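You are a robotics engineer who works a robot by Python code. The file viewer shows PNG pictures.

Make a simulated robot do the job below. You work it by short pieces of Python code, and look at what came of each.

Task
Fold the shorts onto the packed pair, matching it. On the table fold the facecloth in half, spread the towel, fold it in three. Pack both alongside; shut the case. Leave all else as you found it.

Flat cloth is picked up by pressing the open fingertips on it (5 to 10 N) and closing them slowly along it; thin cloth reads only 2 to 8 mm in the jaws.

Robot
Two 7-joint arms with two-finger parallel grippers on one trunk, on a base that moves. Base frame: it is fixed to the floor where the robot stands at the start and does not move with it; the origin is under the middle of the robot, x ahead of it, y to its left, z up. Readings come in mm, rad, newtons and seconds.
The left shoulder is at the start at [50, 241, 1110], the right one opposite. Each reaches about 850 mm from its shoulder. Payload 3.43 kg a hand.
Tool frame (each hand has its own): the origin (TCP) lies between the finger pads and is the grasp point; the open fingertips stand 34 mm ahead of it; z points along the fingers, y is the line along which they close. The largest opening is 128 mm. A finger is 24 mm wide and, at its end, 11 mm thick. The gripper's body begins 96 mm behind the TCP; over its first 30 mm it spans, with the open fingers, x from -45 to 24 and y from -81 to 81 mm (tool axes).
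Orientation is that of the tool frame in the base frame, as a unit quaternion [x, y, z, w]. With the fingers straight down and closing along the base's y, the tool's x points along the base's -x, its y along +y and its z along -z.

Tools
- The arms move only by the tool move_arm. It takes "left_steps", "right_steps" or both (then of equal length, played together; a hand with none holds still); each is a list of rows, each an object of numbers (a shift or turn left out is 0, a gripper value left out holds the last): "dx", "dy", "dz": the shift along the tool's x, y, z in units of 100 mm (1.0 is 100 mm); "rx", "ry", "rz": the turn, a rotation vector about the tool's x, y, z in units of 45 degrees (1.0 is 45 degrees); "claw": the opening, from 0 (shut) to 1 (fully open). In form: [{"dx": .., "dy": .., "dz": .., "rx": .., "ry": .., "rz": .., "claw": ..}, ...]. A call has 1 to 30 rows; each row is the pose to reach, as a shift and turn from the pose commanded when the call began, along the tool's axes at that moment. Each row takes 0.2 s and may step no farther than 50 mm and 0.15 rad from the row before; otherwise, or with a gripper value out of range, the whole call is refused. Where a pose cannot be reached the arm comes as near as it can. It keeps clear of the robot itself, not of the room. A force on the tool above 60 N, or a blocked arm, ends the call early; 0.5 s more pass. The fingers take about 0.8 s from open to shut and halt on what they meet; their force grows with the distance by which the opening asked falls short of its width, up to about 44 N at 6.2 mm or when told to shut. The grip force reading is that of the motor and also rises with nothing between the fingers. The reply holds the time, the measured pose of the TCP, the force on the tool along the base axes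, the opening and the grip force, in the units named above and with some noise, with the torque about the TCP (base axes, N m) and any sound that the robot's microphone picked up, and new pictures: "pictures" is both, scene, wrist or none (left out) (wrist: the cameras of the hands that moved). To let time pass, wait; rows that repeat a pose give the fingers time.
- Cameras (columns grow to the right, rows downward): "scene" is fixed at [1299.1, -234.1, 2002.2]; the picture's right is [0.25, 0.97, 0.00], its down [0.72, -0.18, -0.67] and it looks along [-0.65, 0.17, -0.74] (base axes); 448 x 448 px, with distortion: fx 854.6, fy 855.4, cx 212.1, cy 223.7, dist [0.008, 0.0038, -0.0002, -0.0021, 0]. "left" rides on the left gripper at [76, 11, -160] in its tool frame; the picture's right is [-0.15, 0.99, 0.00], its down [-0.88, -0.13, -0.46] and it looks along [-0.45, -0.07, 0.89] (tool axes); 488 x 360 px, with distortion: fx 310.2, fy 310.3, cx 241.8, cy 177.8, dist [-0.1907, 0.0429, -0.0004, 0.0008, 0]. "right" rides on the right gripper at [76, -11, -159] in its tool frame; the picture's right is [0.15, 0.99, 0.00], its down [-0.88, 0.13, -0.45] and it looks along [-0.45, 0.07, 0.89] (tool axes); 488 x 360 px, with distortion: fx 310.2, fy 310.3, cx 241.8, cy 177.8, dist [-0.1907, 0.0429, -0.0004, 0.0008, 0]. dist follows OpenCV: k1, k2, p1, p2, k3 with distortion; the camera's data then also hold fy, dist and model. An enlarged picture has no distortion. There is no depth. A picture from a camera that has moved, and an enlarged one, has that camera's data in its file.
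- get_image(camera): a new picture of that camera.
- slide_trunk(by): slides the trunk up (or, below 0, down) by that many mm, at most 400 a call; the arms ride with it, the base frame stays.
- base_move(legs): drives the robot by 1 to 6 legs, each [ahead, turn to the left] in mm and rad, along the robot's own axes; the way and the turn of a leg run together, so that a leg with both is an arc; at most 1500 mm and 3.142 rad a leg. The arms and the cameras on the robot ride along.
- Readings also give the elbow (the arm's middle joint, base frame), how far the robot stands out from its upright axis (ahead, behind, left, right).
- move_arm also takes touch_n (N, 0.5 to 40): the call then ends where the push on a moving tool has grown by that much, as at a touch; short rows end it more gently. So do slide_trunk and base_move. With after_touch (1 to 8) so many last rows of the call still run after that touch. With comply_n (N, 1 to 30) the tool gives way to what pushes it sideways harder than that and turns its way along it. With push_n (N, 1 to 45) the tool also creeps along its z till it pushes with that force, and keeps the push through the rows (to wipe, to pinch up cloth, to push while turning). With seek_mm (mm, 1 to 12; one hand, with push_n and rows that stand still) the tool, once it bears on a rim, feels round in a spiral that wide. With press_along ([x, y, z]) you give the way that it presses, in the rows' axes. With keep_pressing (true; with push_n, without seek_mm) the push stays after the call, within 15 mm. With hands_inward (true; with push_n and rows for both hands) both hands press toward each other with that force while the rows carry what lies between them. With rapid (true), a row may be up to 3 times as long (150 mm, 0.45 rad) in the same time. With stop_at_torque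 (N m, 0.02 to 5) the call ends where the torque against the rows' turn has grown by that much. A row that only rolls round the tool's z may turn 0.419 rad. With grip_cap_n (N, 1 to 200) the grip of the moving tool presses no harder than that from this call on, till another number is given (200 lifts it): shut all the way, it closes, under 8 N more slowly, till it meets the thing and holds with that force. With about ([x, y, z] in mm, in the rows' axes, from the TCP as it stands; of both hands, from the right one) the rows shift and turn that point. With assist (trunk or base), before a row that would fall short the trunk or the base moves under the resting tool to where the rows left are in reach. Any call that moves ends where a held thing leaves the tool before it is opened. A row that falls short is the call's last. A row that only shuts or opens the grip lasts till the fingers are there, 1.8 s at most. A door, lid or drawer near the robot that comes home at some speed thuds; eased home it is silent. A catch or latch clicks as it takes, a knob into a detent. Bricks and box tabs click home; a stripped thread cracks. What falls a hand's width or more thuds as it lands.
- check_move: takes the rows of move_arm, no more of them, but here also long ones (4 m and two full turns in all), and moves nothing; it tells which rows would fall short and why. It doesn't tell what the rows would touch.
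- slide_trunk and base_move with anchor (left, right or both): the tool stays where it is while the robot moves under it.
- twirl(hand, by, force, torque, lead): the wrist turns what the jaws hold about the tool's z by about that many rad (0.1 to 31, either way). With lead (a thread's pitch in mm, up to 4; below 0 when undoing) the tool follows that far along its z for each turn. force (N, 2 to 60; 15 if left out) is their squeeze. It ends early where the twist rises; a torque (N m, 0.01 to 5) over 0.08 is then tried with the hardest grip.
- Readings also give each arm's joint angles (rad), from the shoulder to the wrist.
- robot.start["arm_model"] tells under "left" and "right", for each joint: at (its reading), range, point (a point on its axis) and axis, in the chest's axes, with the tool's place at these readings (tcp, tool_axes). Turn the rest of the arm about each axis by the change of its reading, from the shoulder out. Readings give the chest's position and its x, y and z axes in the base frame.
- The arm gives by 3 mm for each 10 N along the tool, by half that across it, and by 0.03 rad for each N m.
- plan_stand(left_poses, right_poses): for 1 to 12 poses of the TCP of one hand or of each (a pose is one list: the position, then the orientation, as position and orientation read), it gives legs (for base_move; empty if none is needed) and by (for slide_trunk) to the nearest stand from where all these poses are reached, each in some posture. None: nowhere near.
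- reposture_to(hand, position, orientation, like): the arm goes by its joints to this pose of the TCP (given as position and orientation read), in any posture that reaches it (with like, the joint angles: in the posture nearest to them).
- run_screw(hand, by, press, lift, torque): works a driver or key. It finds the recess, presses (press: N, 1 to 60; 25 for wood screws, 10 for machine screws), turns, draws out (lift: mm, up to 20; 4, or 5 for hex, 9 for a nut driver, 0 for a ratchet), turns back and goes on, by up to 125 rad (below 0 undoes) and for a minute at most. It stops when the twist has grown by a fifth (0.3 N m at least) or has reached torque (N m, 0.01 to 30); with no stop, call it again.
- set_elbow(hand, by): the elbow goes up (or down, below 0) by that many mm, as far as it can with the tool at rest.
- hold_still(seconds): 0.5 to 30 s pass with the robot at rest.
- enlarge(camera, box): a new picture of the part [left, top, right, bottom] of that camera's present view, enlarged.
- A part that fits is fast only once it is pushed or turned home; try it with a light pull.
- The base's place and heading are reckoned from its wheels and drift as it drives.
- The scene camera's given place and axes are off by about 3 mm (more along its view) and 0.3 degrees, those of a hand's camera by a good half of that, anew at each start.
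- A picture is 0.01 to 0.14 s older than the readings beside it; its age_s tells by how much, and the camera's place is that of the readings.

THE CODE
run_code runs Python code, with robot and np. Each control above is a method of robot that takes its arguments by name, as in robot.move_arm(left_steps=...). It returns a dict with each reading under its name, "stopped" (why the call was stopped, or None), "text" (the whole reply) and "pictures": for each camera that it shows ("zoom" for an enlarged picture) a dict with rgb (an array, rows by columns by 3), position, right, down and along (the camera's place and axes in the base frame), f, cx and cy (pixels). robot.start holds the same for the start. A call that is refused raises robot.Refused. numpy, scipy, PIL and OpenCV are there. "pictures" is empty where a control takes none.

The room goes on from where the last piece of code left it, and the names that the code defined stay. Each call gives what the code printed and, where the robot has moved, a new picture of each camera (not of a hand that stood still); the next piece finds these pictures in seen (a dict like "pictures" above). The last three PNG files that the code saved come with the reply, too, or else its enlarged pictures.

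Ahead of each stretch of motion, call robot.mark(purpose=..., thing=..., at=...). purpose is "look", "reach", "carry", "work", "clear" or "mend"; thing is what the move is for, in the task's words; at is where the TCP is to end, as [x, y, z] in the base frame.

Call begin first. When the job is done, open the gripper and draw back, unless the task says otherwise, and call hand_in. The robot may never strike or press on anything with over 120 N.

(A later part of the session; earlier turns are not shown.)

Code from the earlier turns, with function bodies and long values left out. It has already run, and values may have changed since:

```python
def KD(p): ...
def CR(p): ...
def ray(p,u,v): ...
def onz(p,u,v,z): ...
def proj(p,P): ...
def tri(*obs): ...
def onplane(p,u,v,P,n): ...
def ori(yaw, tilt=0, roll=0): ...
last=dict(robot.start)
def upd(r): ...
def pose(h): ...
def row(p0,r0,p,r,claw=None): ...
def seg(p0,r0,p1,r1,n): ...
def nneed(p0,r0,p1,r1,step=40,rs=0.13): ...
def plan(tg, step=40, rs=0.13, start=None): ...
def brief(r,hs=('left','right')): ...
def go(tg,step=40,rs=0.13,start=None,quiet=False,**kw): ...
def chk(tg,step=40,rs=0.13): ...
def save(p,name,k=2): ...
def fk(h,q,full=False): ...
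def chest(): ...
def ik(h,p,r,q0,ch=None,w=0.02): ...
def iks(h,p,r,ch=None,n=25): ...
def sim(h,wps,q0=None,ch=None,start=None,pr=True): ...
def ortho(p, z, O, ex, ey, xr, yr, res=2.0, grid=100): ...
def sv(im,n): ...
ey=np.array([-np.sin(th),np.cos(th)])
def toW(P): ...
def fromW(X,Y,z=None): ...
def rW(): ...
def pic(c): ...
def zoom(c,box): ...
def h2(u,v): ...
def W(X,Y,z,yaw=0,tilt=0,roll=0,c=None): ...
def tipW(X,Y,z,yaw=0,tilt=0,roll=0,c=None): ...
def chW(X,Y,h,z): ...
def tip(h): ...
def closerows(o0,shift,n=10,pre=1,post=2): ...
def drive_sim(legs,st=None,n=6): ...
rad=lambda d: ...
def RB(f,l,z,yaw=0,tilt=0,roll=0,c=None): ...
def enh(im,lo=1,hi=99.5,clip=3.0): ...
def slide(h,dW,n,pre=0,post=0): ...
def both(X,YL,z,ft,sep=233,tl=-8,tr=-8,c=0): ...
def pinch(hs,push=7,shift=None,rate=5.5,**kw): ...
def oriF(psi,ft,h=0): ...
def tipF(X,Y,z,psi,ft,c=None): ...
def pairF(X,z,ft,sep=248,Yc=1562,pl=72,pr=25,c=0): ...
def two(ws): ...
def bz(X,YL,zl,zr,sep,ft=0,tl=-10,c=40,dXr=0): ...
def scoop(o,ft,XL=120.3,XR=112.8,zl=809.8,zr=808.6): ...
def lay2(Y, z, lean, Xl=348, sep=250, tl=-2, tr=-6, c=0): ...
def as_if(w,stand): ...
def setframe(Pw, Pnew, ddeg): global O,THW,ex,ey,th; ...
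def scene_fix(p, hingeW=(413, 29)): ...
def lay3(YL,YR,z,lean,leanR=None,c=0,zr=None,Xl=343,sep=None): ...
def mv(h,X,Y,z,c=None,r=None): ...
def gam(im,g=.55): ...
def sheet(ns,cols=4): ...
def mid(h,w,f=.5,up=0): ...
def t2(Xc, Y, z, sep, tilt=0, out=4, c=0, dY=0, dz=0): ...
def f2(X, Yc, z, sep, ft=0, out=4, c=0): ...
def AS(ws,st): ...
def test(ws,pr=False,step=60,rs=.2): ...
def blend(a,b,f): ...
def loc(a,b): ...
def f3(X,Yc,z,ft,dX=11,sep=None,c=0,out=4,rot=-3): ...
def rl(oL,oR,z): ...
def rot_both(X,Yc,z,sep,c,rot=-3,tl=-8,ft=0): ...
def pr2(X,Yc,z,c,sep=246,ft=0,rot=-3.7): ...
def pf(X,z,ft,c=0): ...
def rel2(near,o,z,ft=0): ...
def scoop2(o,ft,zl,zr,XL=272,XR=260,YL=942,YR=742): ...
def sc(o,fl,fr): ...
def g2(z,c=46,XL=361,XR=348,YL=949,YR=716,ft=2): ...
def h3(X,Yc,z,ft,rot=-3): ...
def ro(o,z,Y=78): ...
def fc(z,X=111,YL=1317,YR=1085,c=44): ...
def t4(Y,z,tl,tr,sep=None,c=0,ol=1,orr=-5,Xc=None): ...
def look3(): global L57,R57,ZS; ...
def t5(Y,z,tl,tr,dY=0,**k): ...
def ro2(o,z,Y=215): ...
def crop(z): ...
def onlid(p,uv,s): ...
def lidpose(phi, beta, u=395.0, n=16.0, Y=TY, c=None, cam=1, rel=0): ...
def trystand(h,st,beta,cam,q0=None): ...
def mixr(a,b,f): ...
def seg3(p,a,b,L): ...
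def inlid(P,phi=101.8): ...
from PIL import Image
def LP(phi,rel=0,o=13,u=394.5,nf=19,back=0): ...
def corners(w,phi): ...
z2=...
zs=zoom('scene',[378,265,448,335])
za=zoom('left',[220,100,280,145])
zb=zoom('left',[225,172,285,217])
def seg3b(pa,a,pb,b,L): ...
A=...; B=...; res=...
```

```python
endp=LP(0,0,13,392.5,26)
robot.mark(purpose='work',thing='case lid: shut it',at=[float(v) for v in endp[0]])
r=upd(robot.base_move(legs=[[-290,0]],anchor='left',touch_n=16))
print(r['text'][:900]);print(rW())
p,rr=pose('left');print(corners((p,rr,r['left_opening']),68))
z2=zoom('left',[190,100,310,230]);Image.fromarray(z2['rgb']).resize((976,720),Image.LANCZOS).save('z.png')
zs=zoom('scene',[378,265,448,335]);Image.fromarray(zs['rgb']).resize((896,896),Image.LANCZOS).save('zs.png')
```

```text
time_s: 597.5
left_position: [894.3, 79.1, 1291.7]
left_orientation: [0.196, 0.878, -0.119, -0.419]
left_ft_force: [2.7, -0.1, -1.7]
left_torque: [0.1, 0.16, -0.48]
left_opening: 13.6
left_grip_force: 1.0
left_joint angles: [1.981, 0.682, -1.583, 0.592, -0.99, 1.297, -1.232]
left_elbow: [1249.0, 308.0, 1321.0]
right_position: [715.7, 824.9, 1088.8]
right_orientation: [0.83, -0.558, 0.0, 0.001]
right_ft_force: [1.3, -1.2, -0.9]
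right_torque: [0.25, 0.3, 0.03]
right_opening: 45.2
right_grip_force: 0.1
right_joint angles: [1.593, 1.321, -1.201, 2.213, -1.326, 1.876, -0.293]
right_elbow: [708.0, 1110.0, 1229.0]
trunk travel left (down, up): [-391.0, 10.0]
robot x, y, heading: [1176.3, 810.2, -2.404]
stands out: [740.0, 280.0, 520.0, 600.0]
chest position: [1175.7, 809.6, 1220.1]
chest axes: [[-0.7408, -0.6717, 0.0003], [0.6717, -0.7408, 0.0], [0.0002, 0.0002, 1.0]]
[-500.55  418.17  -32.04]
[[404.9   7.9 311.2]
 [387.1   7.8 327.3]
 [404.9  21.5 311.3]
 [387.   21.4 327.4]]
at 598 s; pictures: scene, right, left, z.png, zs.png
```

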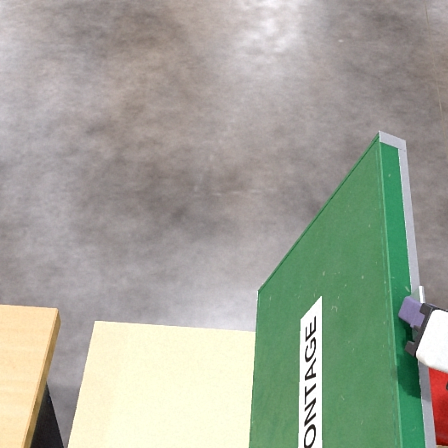

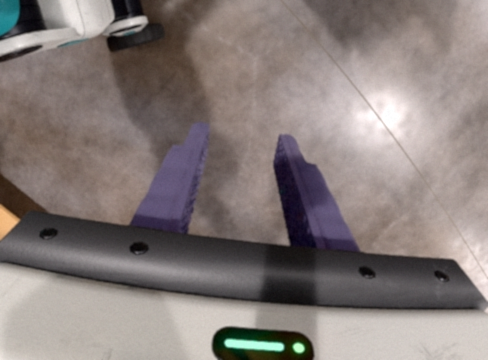

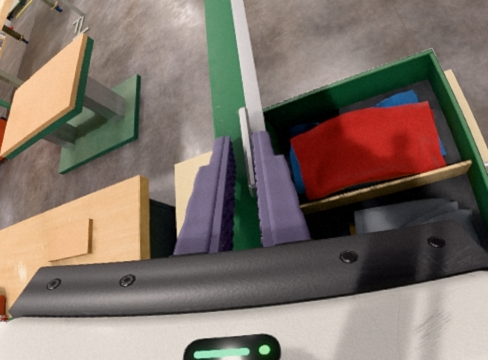

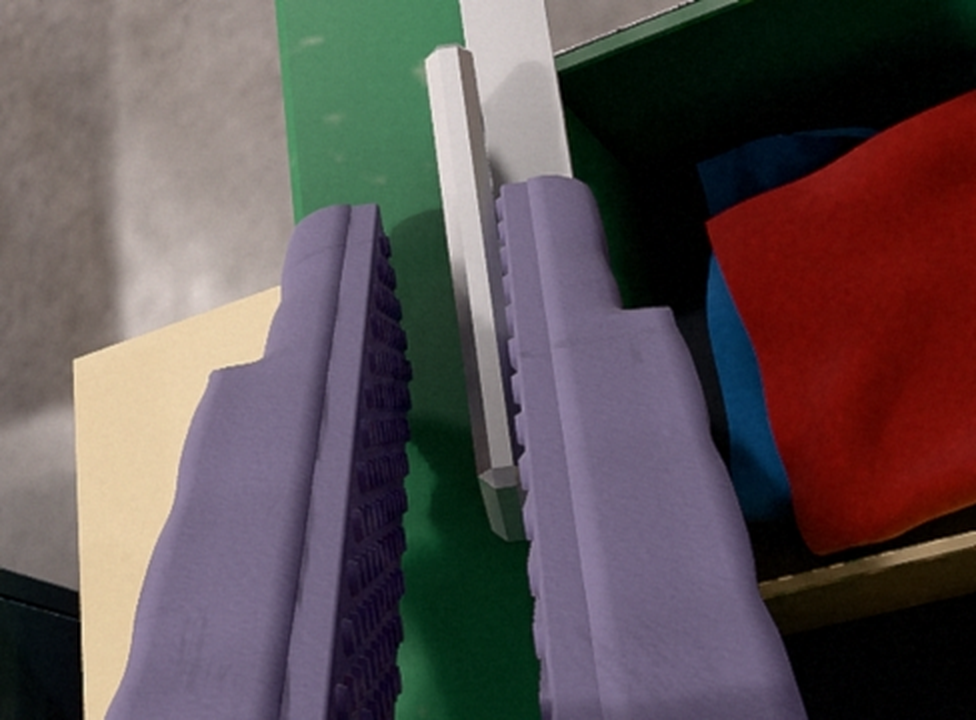

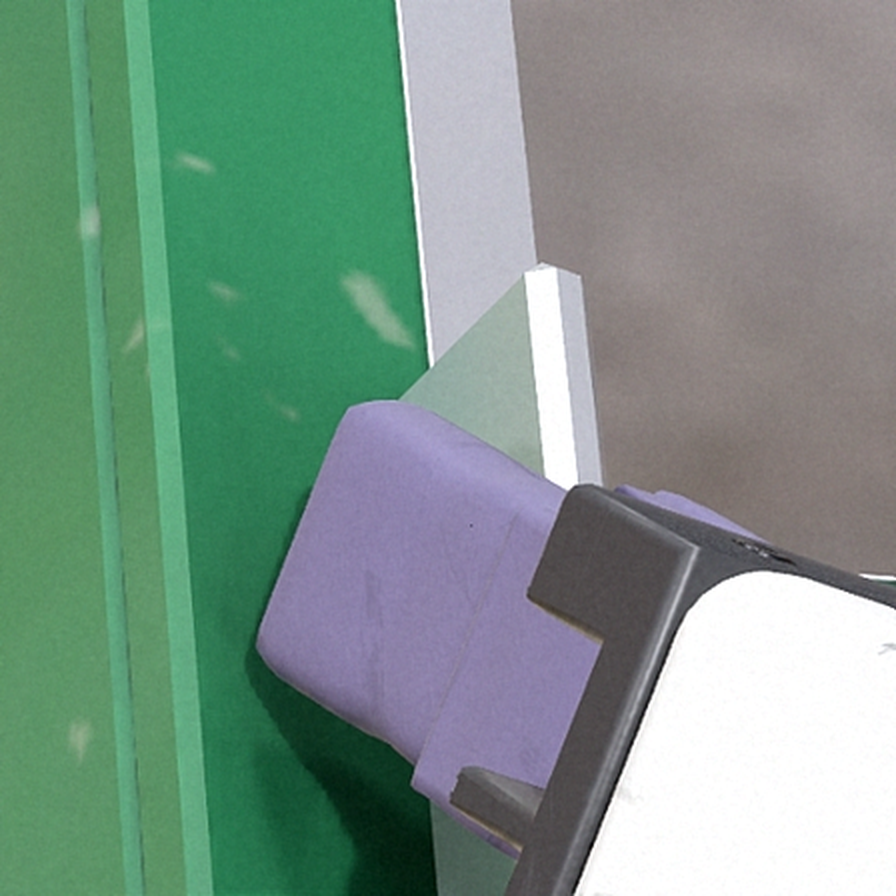

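```python
HX=421.5;LY=317
phs=[66,64,61.5,58.5,55.5,52.5,49.5,46.5,43.5,40.5,37.5,34.5,31.5,28.5,25.5,22.5,19.5,16.5,14,12,10.3,9,8]
seqB=[LP(p,0,13,393,26) for p in phs]
pp=plan({'left':seqB},step=30,rs=0.08);print(len(pp['left_steps']))
t=robot.check_move(**pp)['text'];print(t)
if t.startswith('every row is in reach'):
    r=go({'left':seqB},step=30,rs=0.08)
    print([l for l in r['text'].split('\n') if 'sound' in l or 'heard' in l])
    p,rr=pose('left');print(corners((p,rr,r['left_opening']),8))
    z2=zoom('left',[190,100,310,230]);Image.fromarray(z2['rgb']).resize((976,720),Image.LANCZOS).save('z.png')
    pl3=pic('left');Image.fromarray(pl3['rgb']).resize((976,720),Image.LANCZOS).save('l.png')
```

```text
23
every row is in reach
t 604.3 stopped: None
  left [963.9, 336.6, 972.8] F [2.4, -2.2, -6.1] open 14.1 grip 2.8 q [-0.379, 0.297, -0.035, 2.243, -2.695, 0.363, -1.642] elb [1428.0, 592.0, 937.0]
  left joints allow a turn about the tool's z of [1.571, -1.222]
  trunk travel left (down, up) [-391.0, 10.0]
  robot x, y, heading [1176.2, 810.1, -2.404]
  stands out [510.0, 280.0, 390.0, 600.0]
  chest position [1175.2, 808.8, 1220.3]
[]
[[401.1  10.  308.7]
 [383.3  10.1 324.8]
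 [401.1  24.1 308.6]
 [383.3  24.2 324.7]]
at 604 s; pictures: scene, left, z.png, l.png
```

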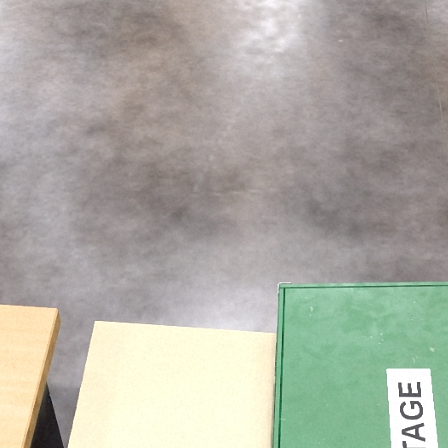

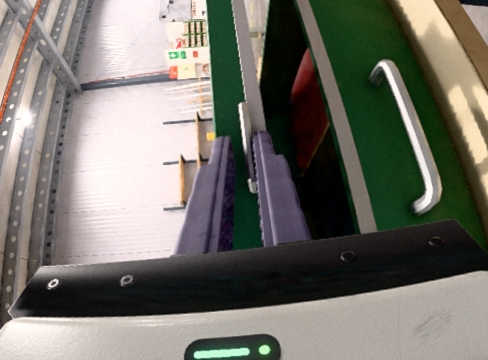

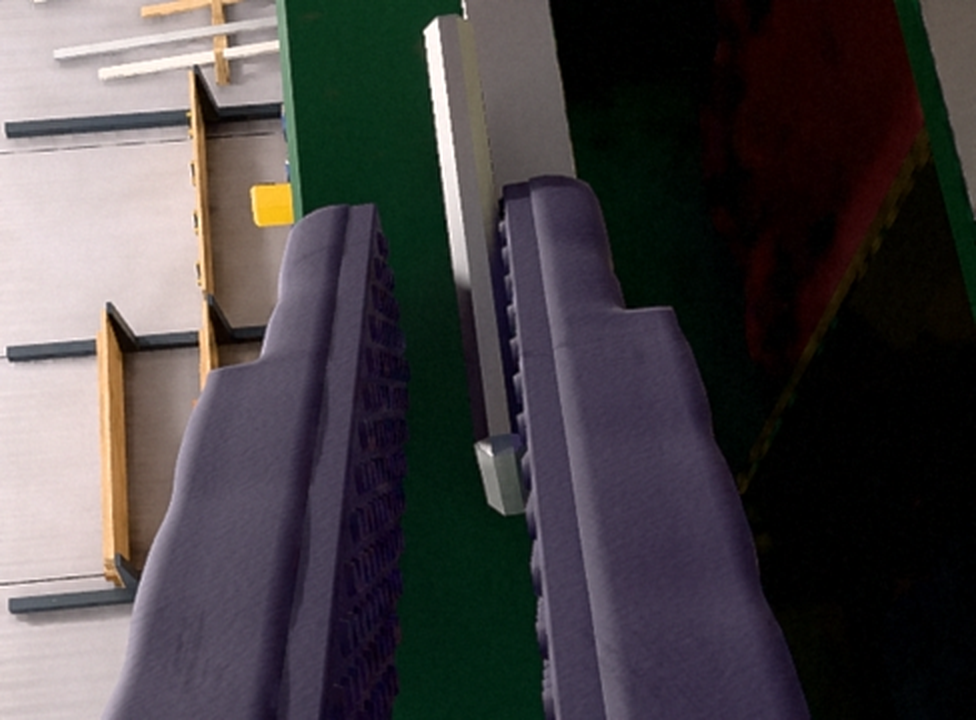

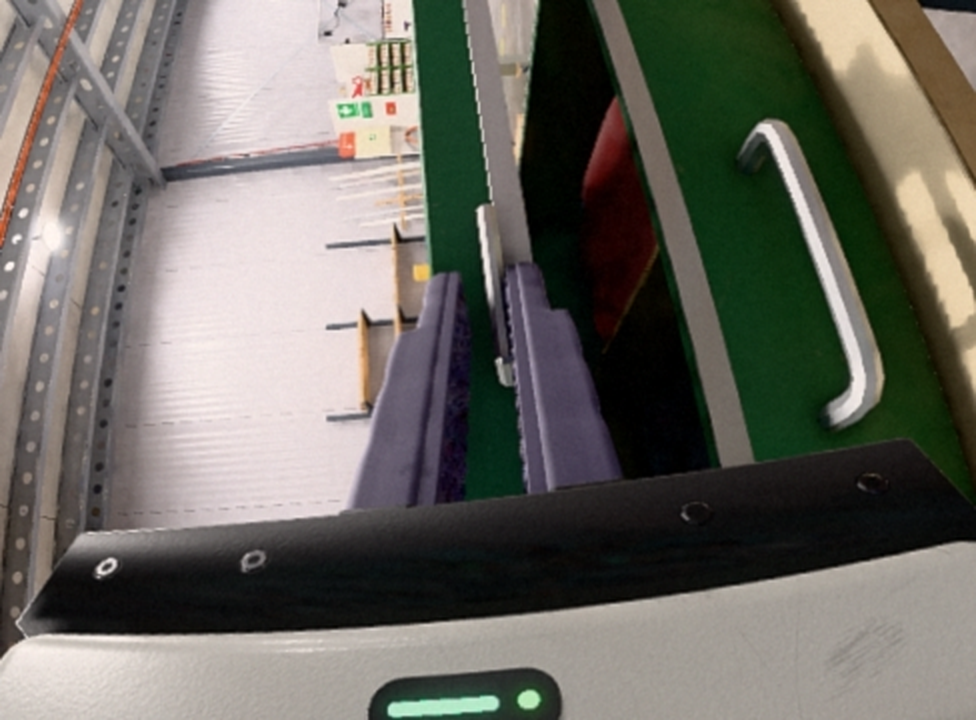

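```python
seqC=[LP(5,0,13,393.5,26),LP(2,0,13,393.5,26),LP(0,0,13,393.5,26),LP(0,0,13,393.5,19),LP(0,0,13,393.5,12)]
pp=plan({'left':seqC},step=5,rs=0.05);print(len(pp['left_steps']))
t=robot.check_move(**pp)['text'];print(t)
if t.startswith('every row is in reach'):
    r=go({'left':seqC},step=5,rs=0.05,touch_n=13)
    print([l for l in r['text'].split('\n') if 'sound' in l or 'heard' in l or 'stopped' in l]); print([k for k in r if k not in last or 'sound' in k])
    p,rr=pose('left');print(corners((p,rr,r['left_opening']),0))
    z2=zoom('left',[190,60,370,240]);Image.fromarray(z2['rgb']).resize((z2['rgb'].shape[1]*2,z2['rgb'].shape[0]*2),Image.LANCZOS).save('z.png')
    pl3=pic('left');Image.fromarray(pl3['rgb']).resize((976,720),Image.LANCZOS).save('l.png')
```

```text
16
every row is in reach
t 607.8 stopped: None
  left [966.0, 344.1, 910.4] F [1.8, -0.4, 6.2] open 14.1 grip 2.9 q [-0.398, 0.391, -0.188, 1.976, -2.48, -0.099, -1.95] elb [1447.0, 575.0, 948.0]
  left joints allow a turn about the tool's z of [1.396, -5.585]
  trunk travel left (down, up) [-391.0, 10.0]
  robot x, y, heading [1176.2, 810.2, -2.404]
  stands out [500.0, 280.0, 420.0, 600.0]
  chest position [1175.8, 809.8, 1220.6]
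[]
[]
[[402.5   6.  308.5]
 [384.7   5.9 324.5]
 [402.7  20.1 308.7]
 [384.8  20.  324.7]]
at 608 s; pictures: scene, left, z.png, l.png
```

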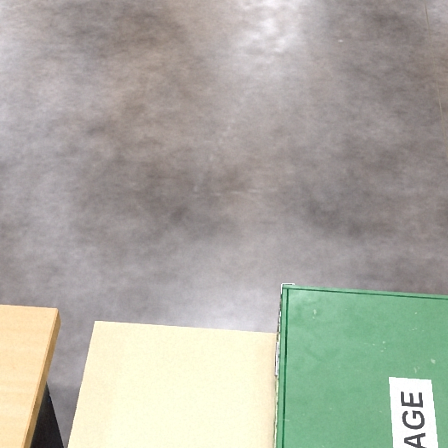

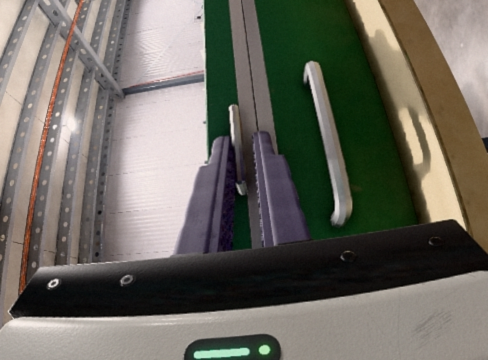

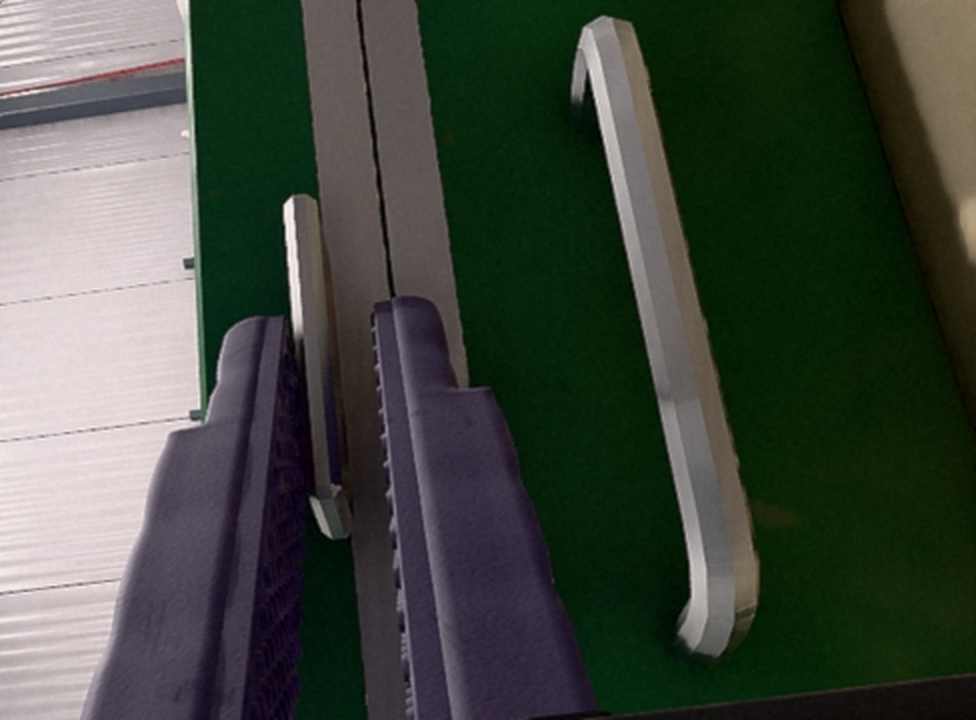

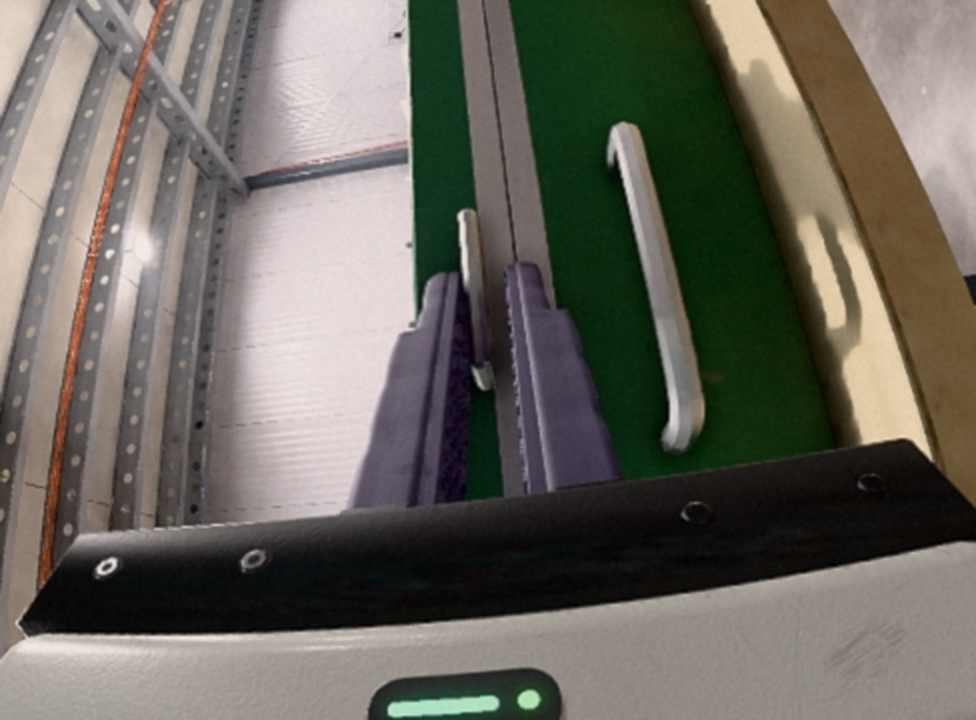

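```python
print([l for l in r['text'].split('\n')][:30])
w1=LP(0,0,28,394,29)
w2=LP(0,0,28,394,30,back=35)
w3=LP(0,0,50,394,60,back=110)
w4=LP(0,0,50,394,110,back=150)
seqD=[w1,w2,w3,w4]
pp=plan({'left':seqD},step=22,rs=0.05);print(len(pp['left_steps']))
t=robot.check_move(**pp)['text'];print(t)
sim('left',seqD)
print(toW(w4[0]))
```

```text
['time_s: 607.8', 'left_position: [966.0, 344.1, 910.4]', 'left_orientation: [-0.369, -0.596, 0.605, 0.377]', 'left_ft_force: [1.8, -0.4, 6.2]', 'left_torque: [-0.17, -0.36, -0.62]', 'left_opening: 14.1', 'left_grip_force: 2.9', 'left_joint angles: [-0.398, 0.391, -0.188, 1.976, -2.48, -0.099, -1.95]', 'left_elbow: [1447.0, 575.0, 948.0]', 'right_position: [715.8, 825.1, 1088.8]', 'right_orientation: [0.83, -0.558, 0.0, 0.001]', 'right_ft_force: [0.5, -1.0, -1.1]', 'right_torque: [0.32, 0.11, 0.01]', 'right_opening: 45.2', 'right_grip_force: 0.1', 'right_joint angles: [1.592, 1.323, -1.203, 2.213, -1.326, 1.874, -0.293]', 'right_elbow: [707.9, 1110.0, 1230.0]', "left joints allow a turn about the tool's z of: [1.396, -5.585]", 'trunk travel left (down, up): [-391.0, 10.0]', 'robot x, y, heading: [1176.2, 810.2, -2.404]', 'stands out: [500.0, 280.0, 420.0, 600.0]', 'chest position: [1175.8, 809.8, 1220.6]', 'chest axes: [[-0.7408, -0.6717, 0.0006], [0.6717, -0.7408, 0.0001], [0.0003, 0.0005, 1.0]]']
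10
every row is in reach
   left [966. 344. 913.] [-0.41  0.37 -0.17  2.   -2.48 -0.05 -1.96] err 0.0 0.0
   left [998. 360. 914.] [-0.53  0.43 -0.15  2.07 -2.48 -0.12 -1.95] err 0.0 0.0
   left [1065.  393.  933.] [-0.83  0.53 -0.06  2.23 -2.48 -0.26 -1.91] err 0.0 0.0
   left [1101.  411.  983.] [-1.08  0.55  0.09  2.42 -2.46 -0.28 -1.89] err 0.0 0.0
[-95.62 453.74 983.  ]
at 608 s; pictures: scene
```

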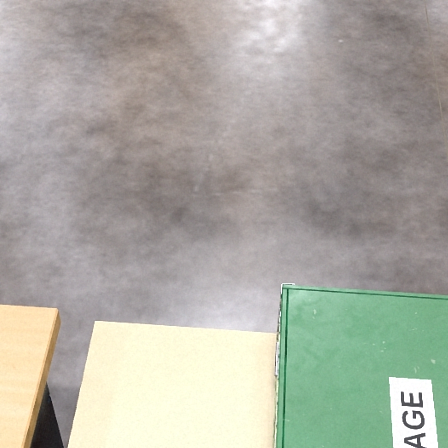

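```python
seqD=[LP(0,0,28,394,32),LP(0,0,28,396,33,back=12),LP(0,0,30,398,34,back=35),LP(0,0,50,398,62,back=95),LP(0,0,50,398,100,back=130)]
pp=plan({'left':seqD},step=22,rs=0.05)
t=robot.check_move(**pp)['text'];print(t)
if t.startswith('every row is in reach'):
    robot.mark(purpose='clear',thing='case',at=[float(v) for v in seqD[-1][0]])
    r=go({'left':seqD},step=22,rs=0.05)
    print(tip('left'))
    pl3=pic('left');Image.fromarray(pl3['rgb']).resize((976,720),Image.LANCZOS).save('l.png')
    ps=pic('scene');Image.fromarray(ps['rgb']).resize((896,896),Image.LANCZOS).save('s.png')
```

```text
every row is in reach
t 610.3 stopped: None
  left [1084.1, 405.0, 970.2] F [0.3, -2.2, 0.5] open 50.3 grip 0.0 q [-0.981, 0.548, 0.035, 2.386, -2.365, -0.227, -2.002] elb [1564.0, 617.0, 1057.0]
  left joints allow a turn about the tool's z of [1.396, -5.411]
  trunk travel left (down, up) [-391.0, 10.0]
  robot x, y, heading [1176.2, 810.2, -2.404]
  stands out [400.0, 280.0, 470.0, 600.0]
  chest position [1175.4, 809.3, 1220.3]
[-62.82 413.75 969.8 ]
at 610 s; pictures: scene, left, l.png, s.png
```

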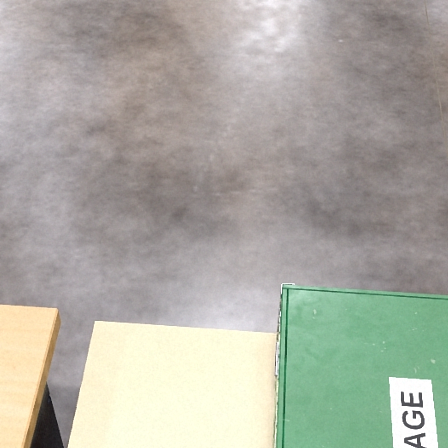

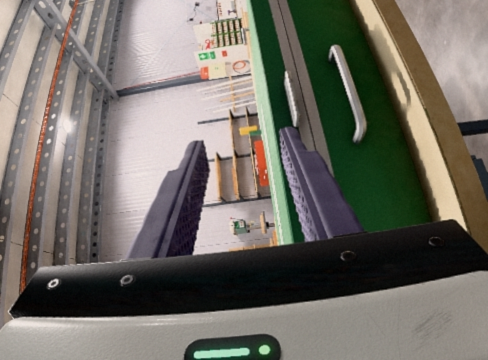

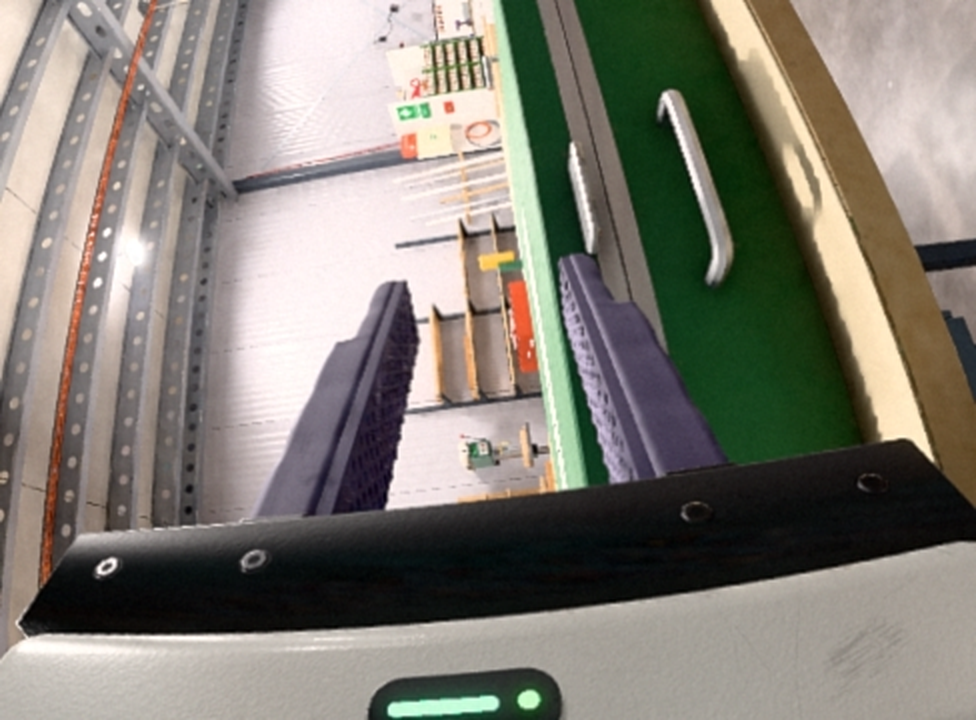

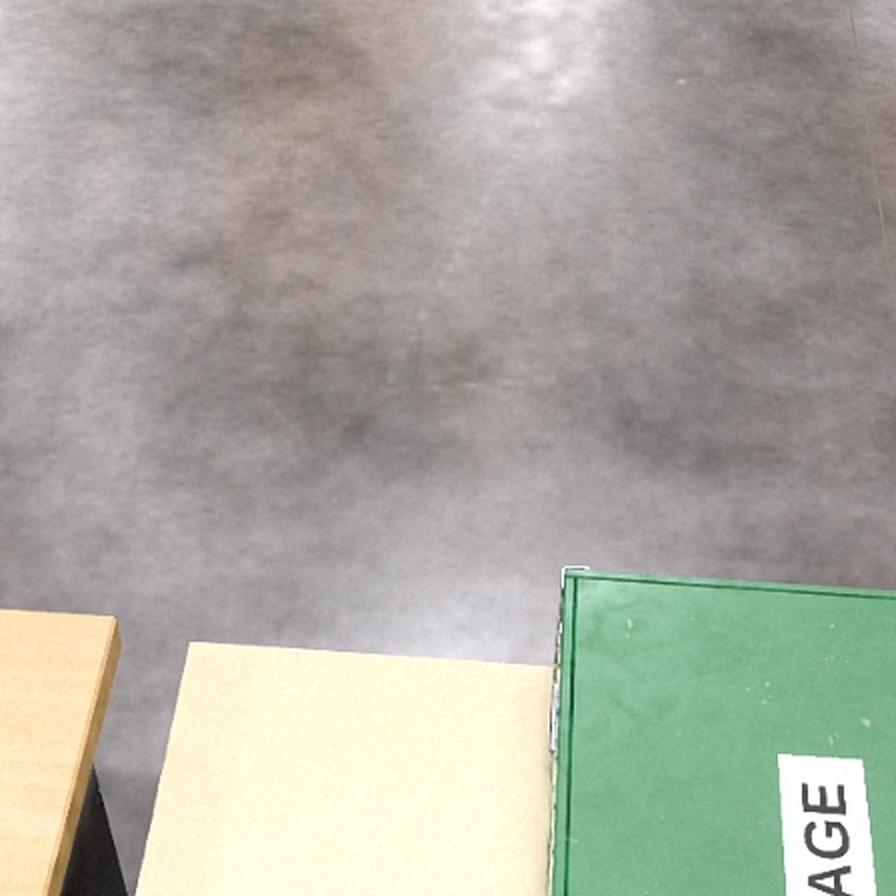

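```python
z=zoom('left',[240,0,380,190]);Image.fromarray(z['rgb']).resize((z['rgb'].shape[1]*2,z['rgb'].shape[0]*2),Image.LANCZOS).save('z.png')
a=robot.start['pictures']['scene']['rgb'];b=ps['rgb']
Image.fromarray(np.hstack([a[200:],b[200:]])).resize((1344,372*1),Image.LANCZOS).save('cmp.png')
```

```text
at 610 s; pictures: z.png, cmp.png
```

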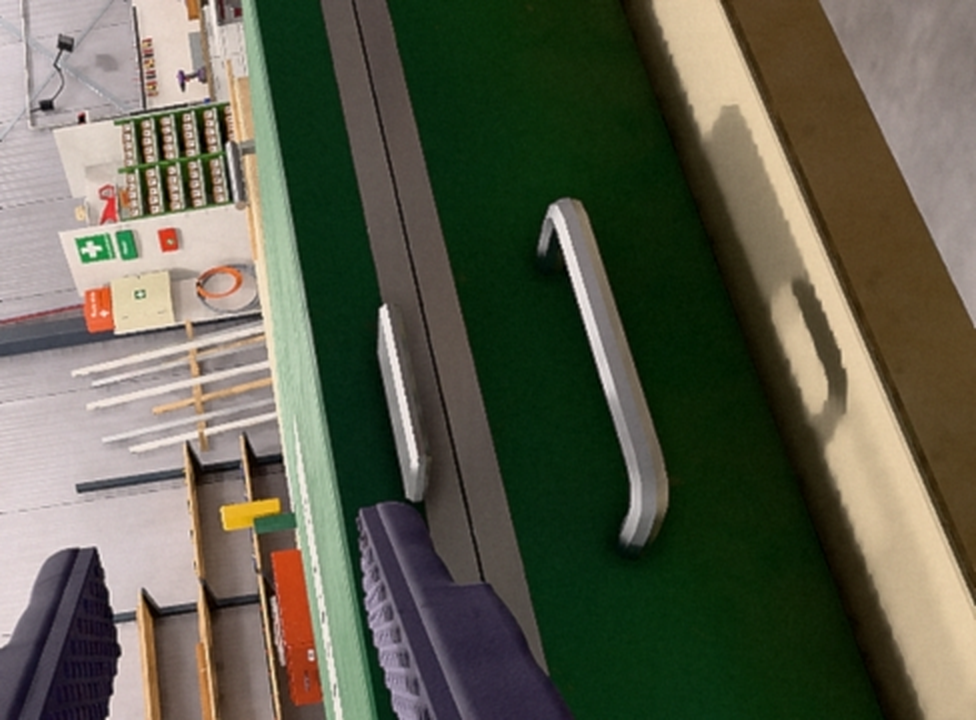

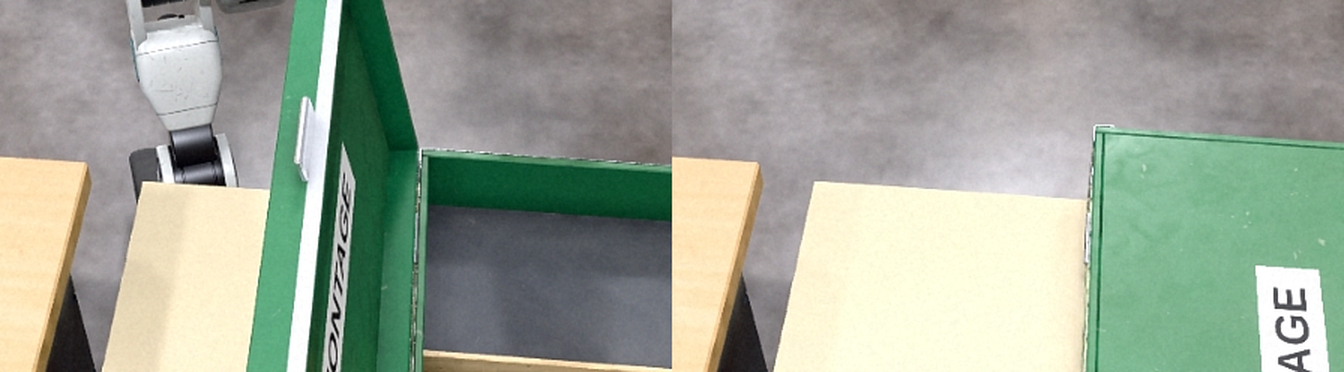

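Request:
hand_in()

```text
Handed in.
```

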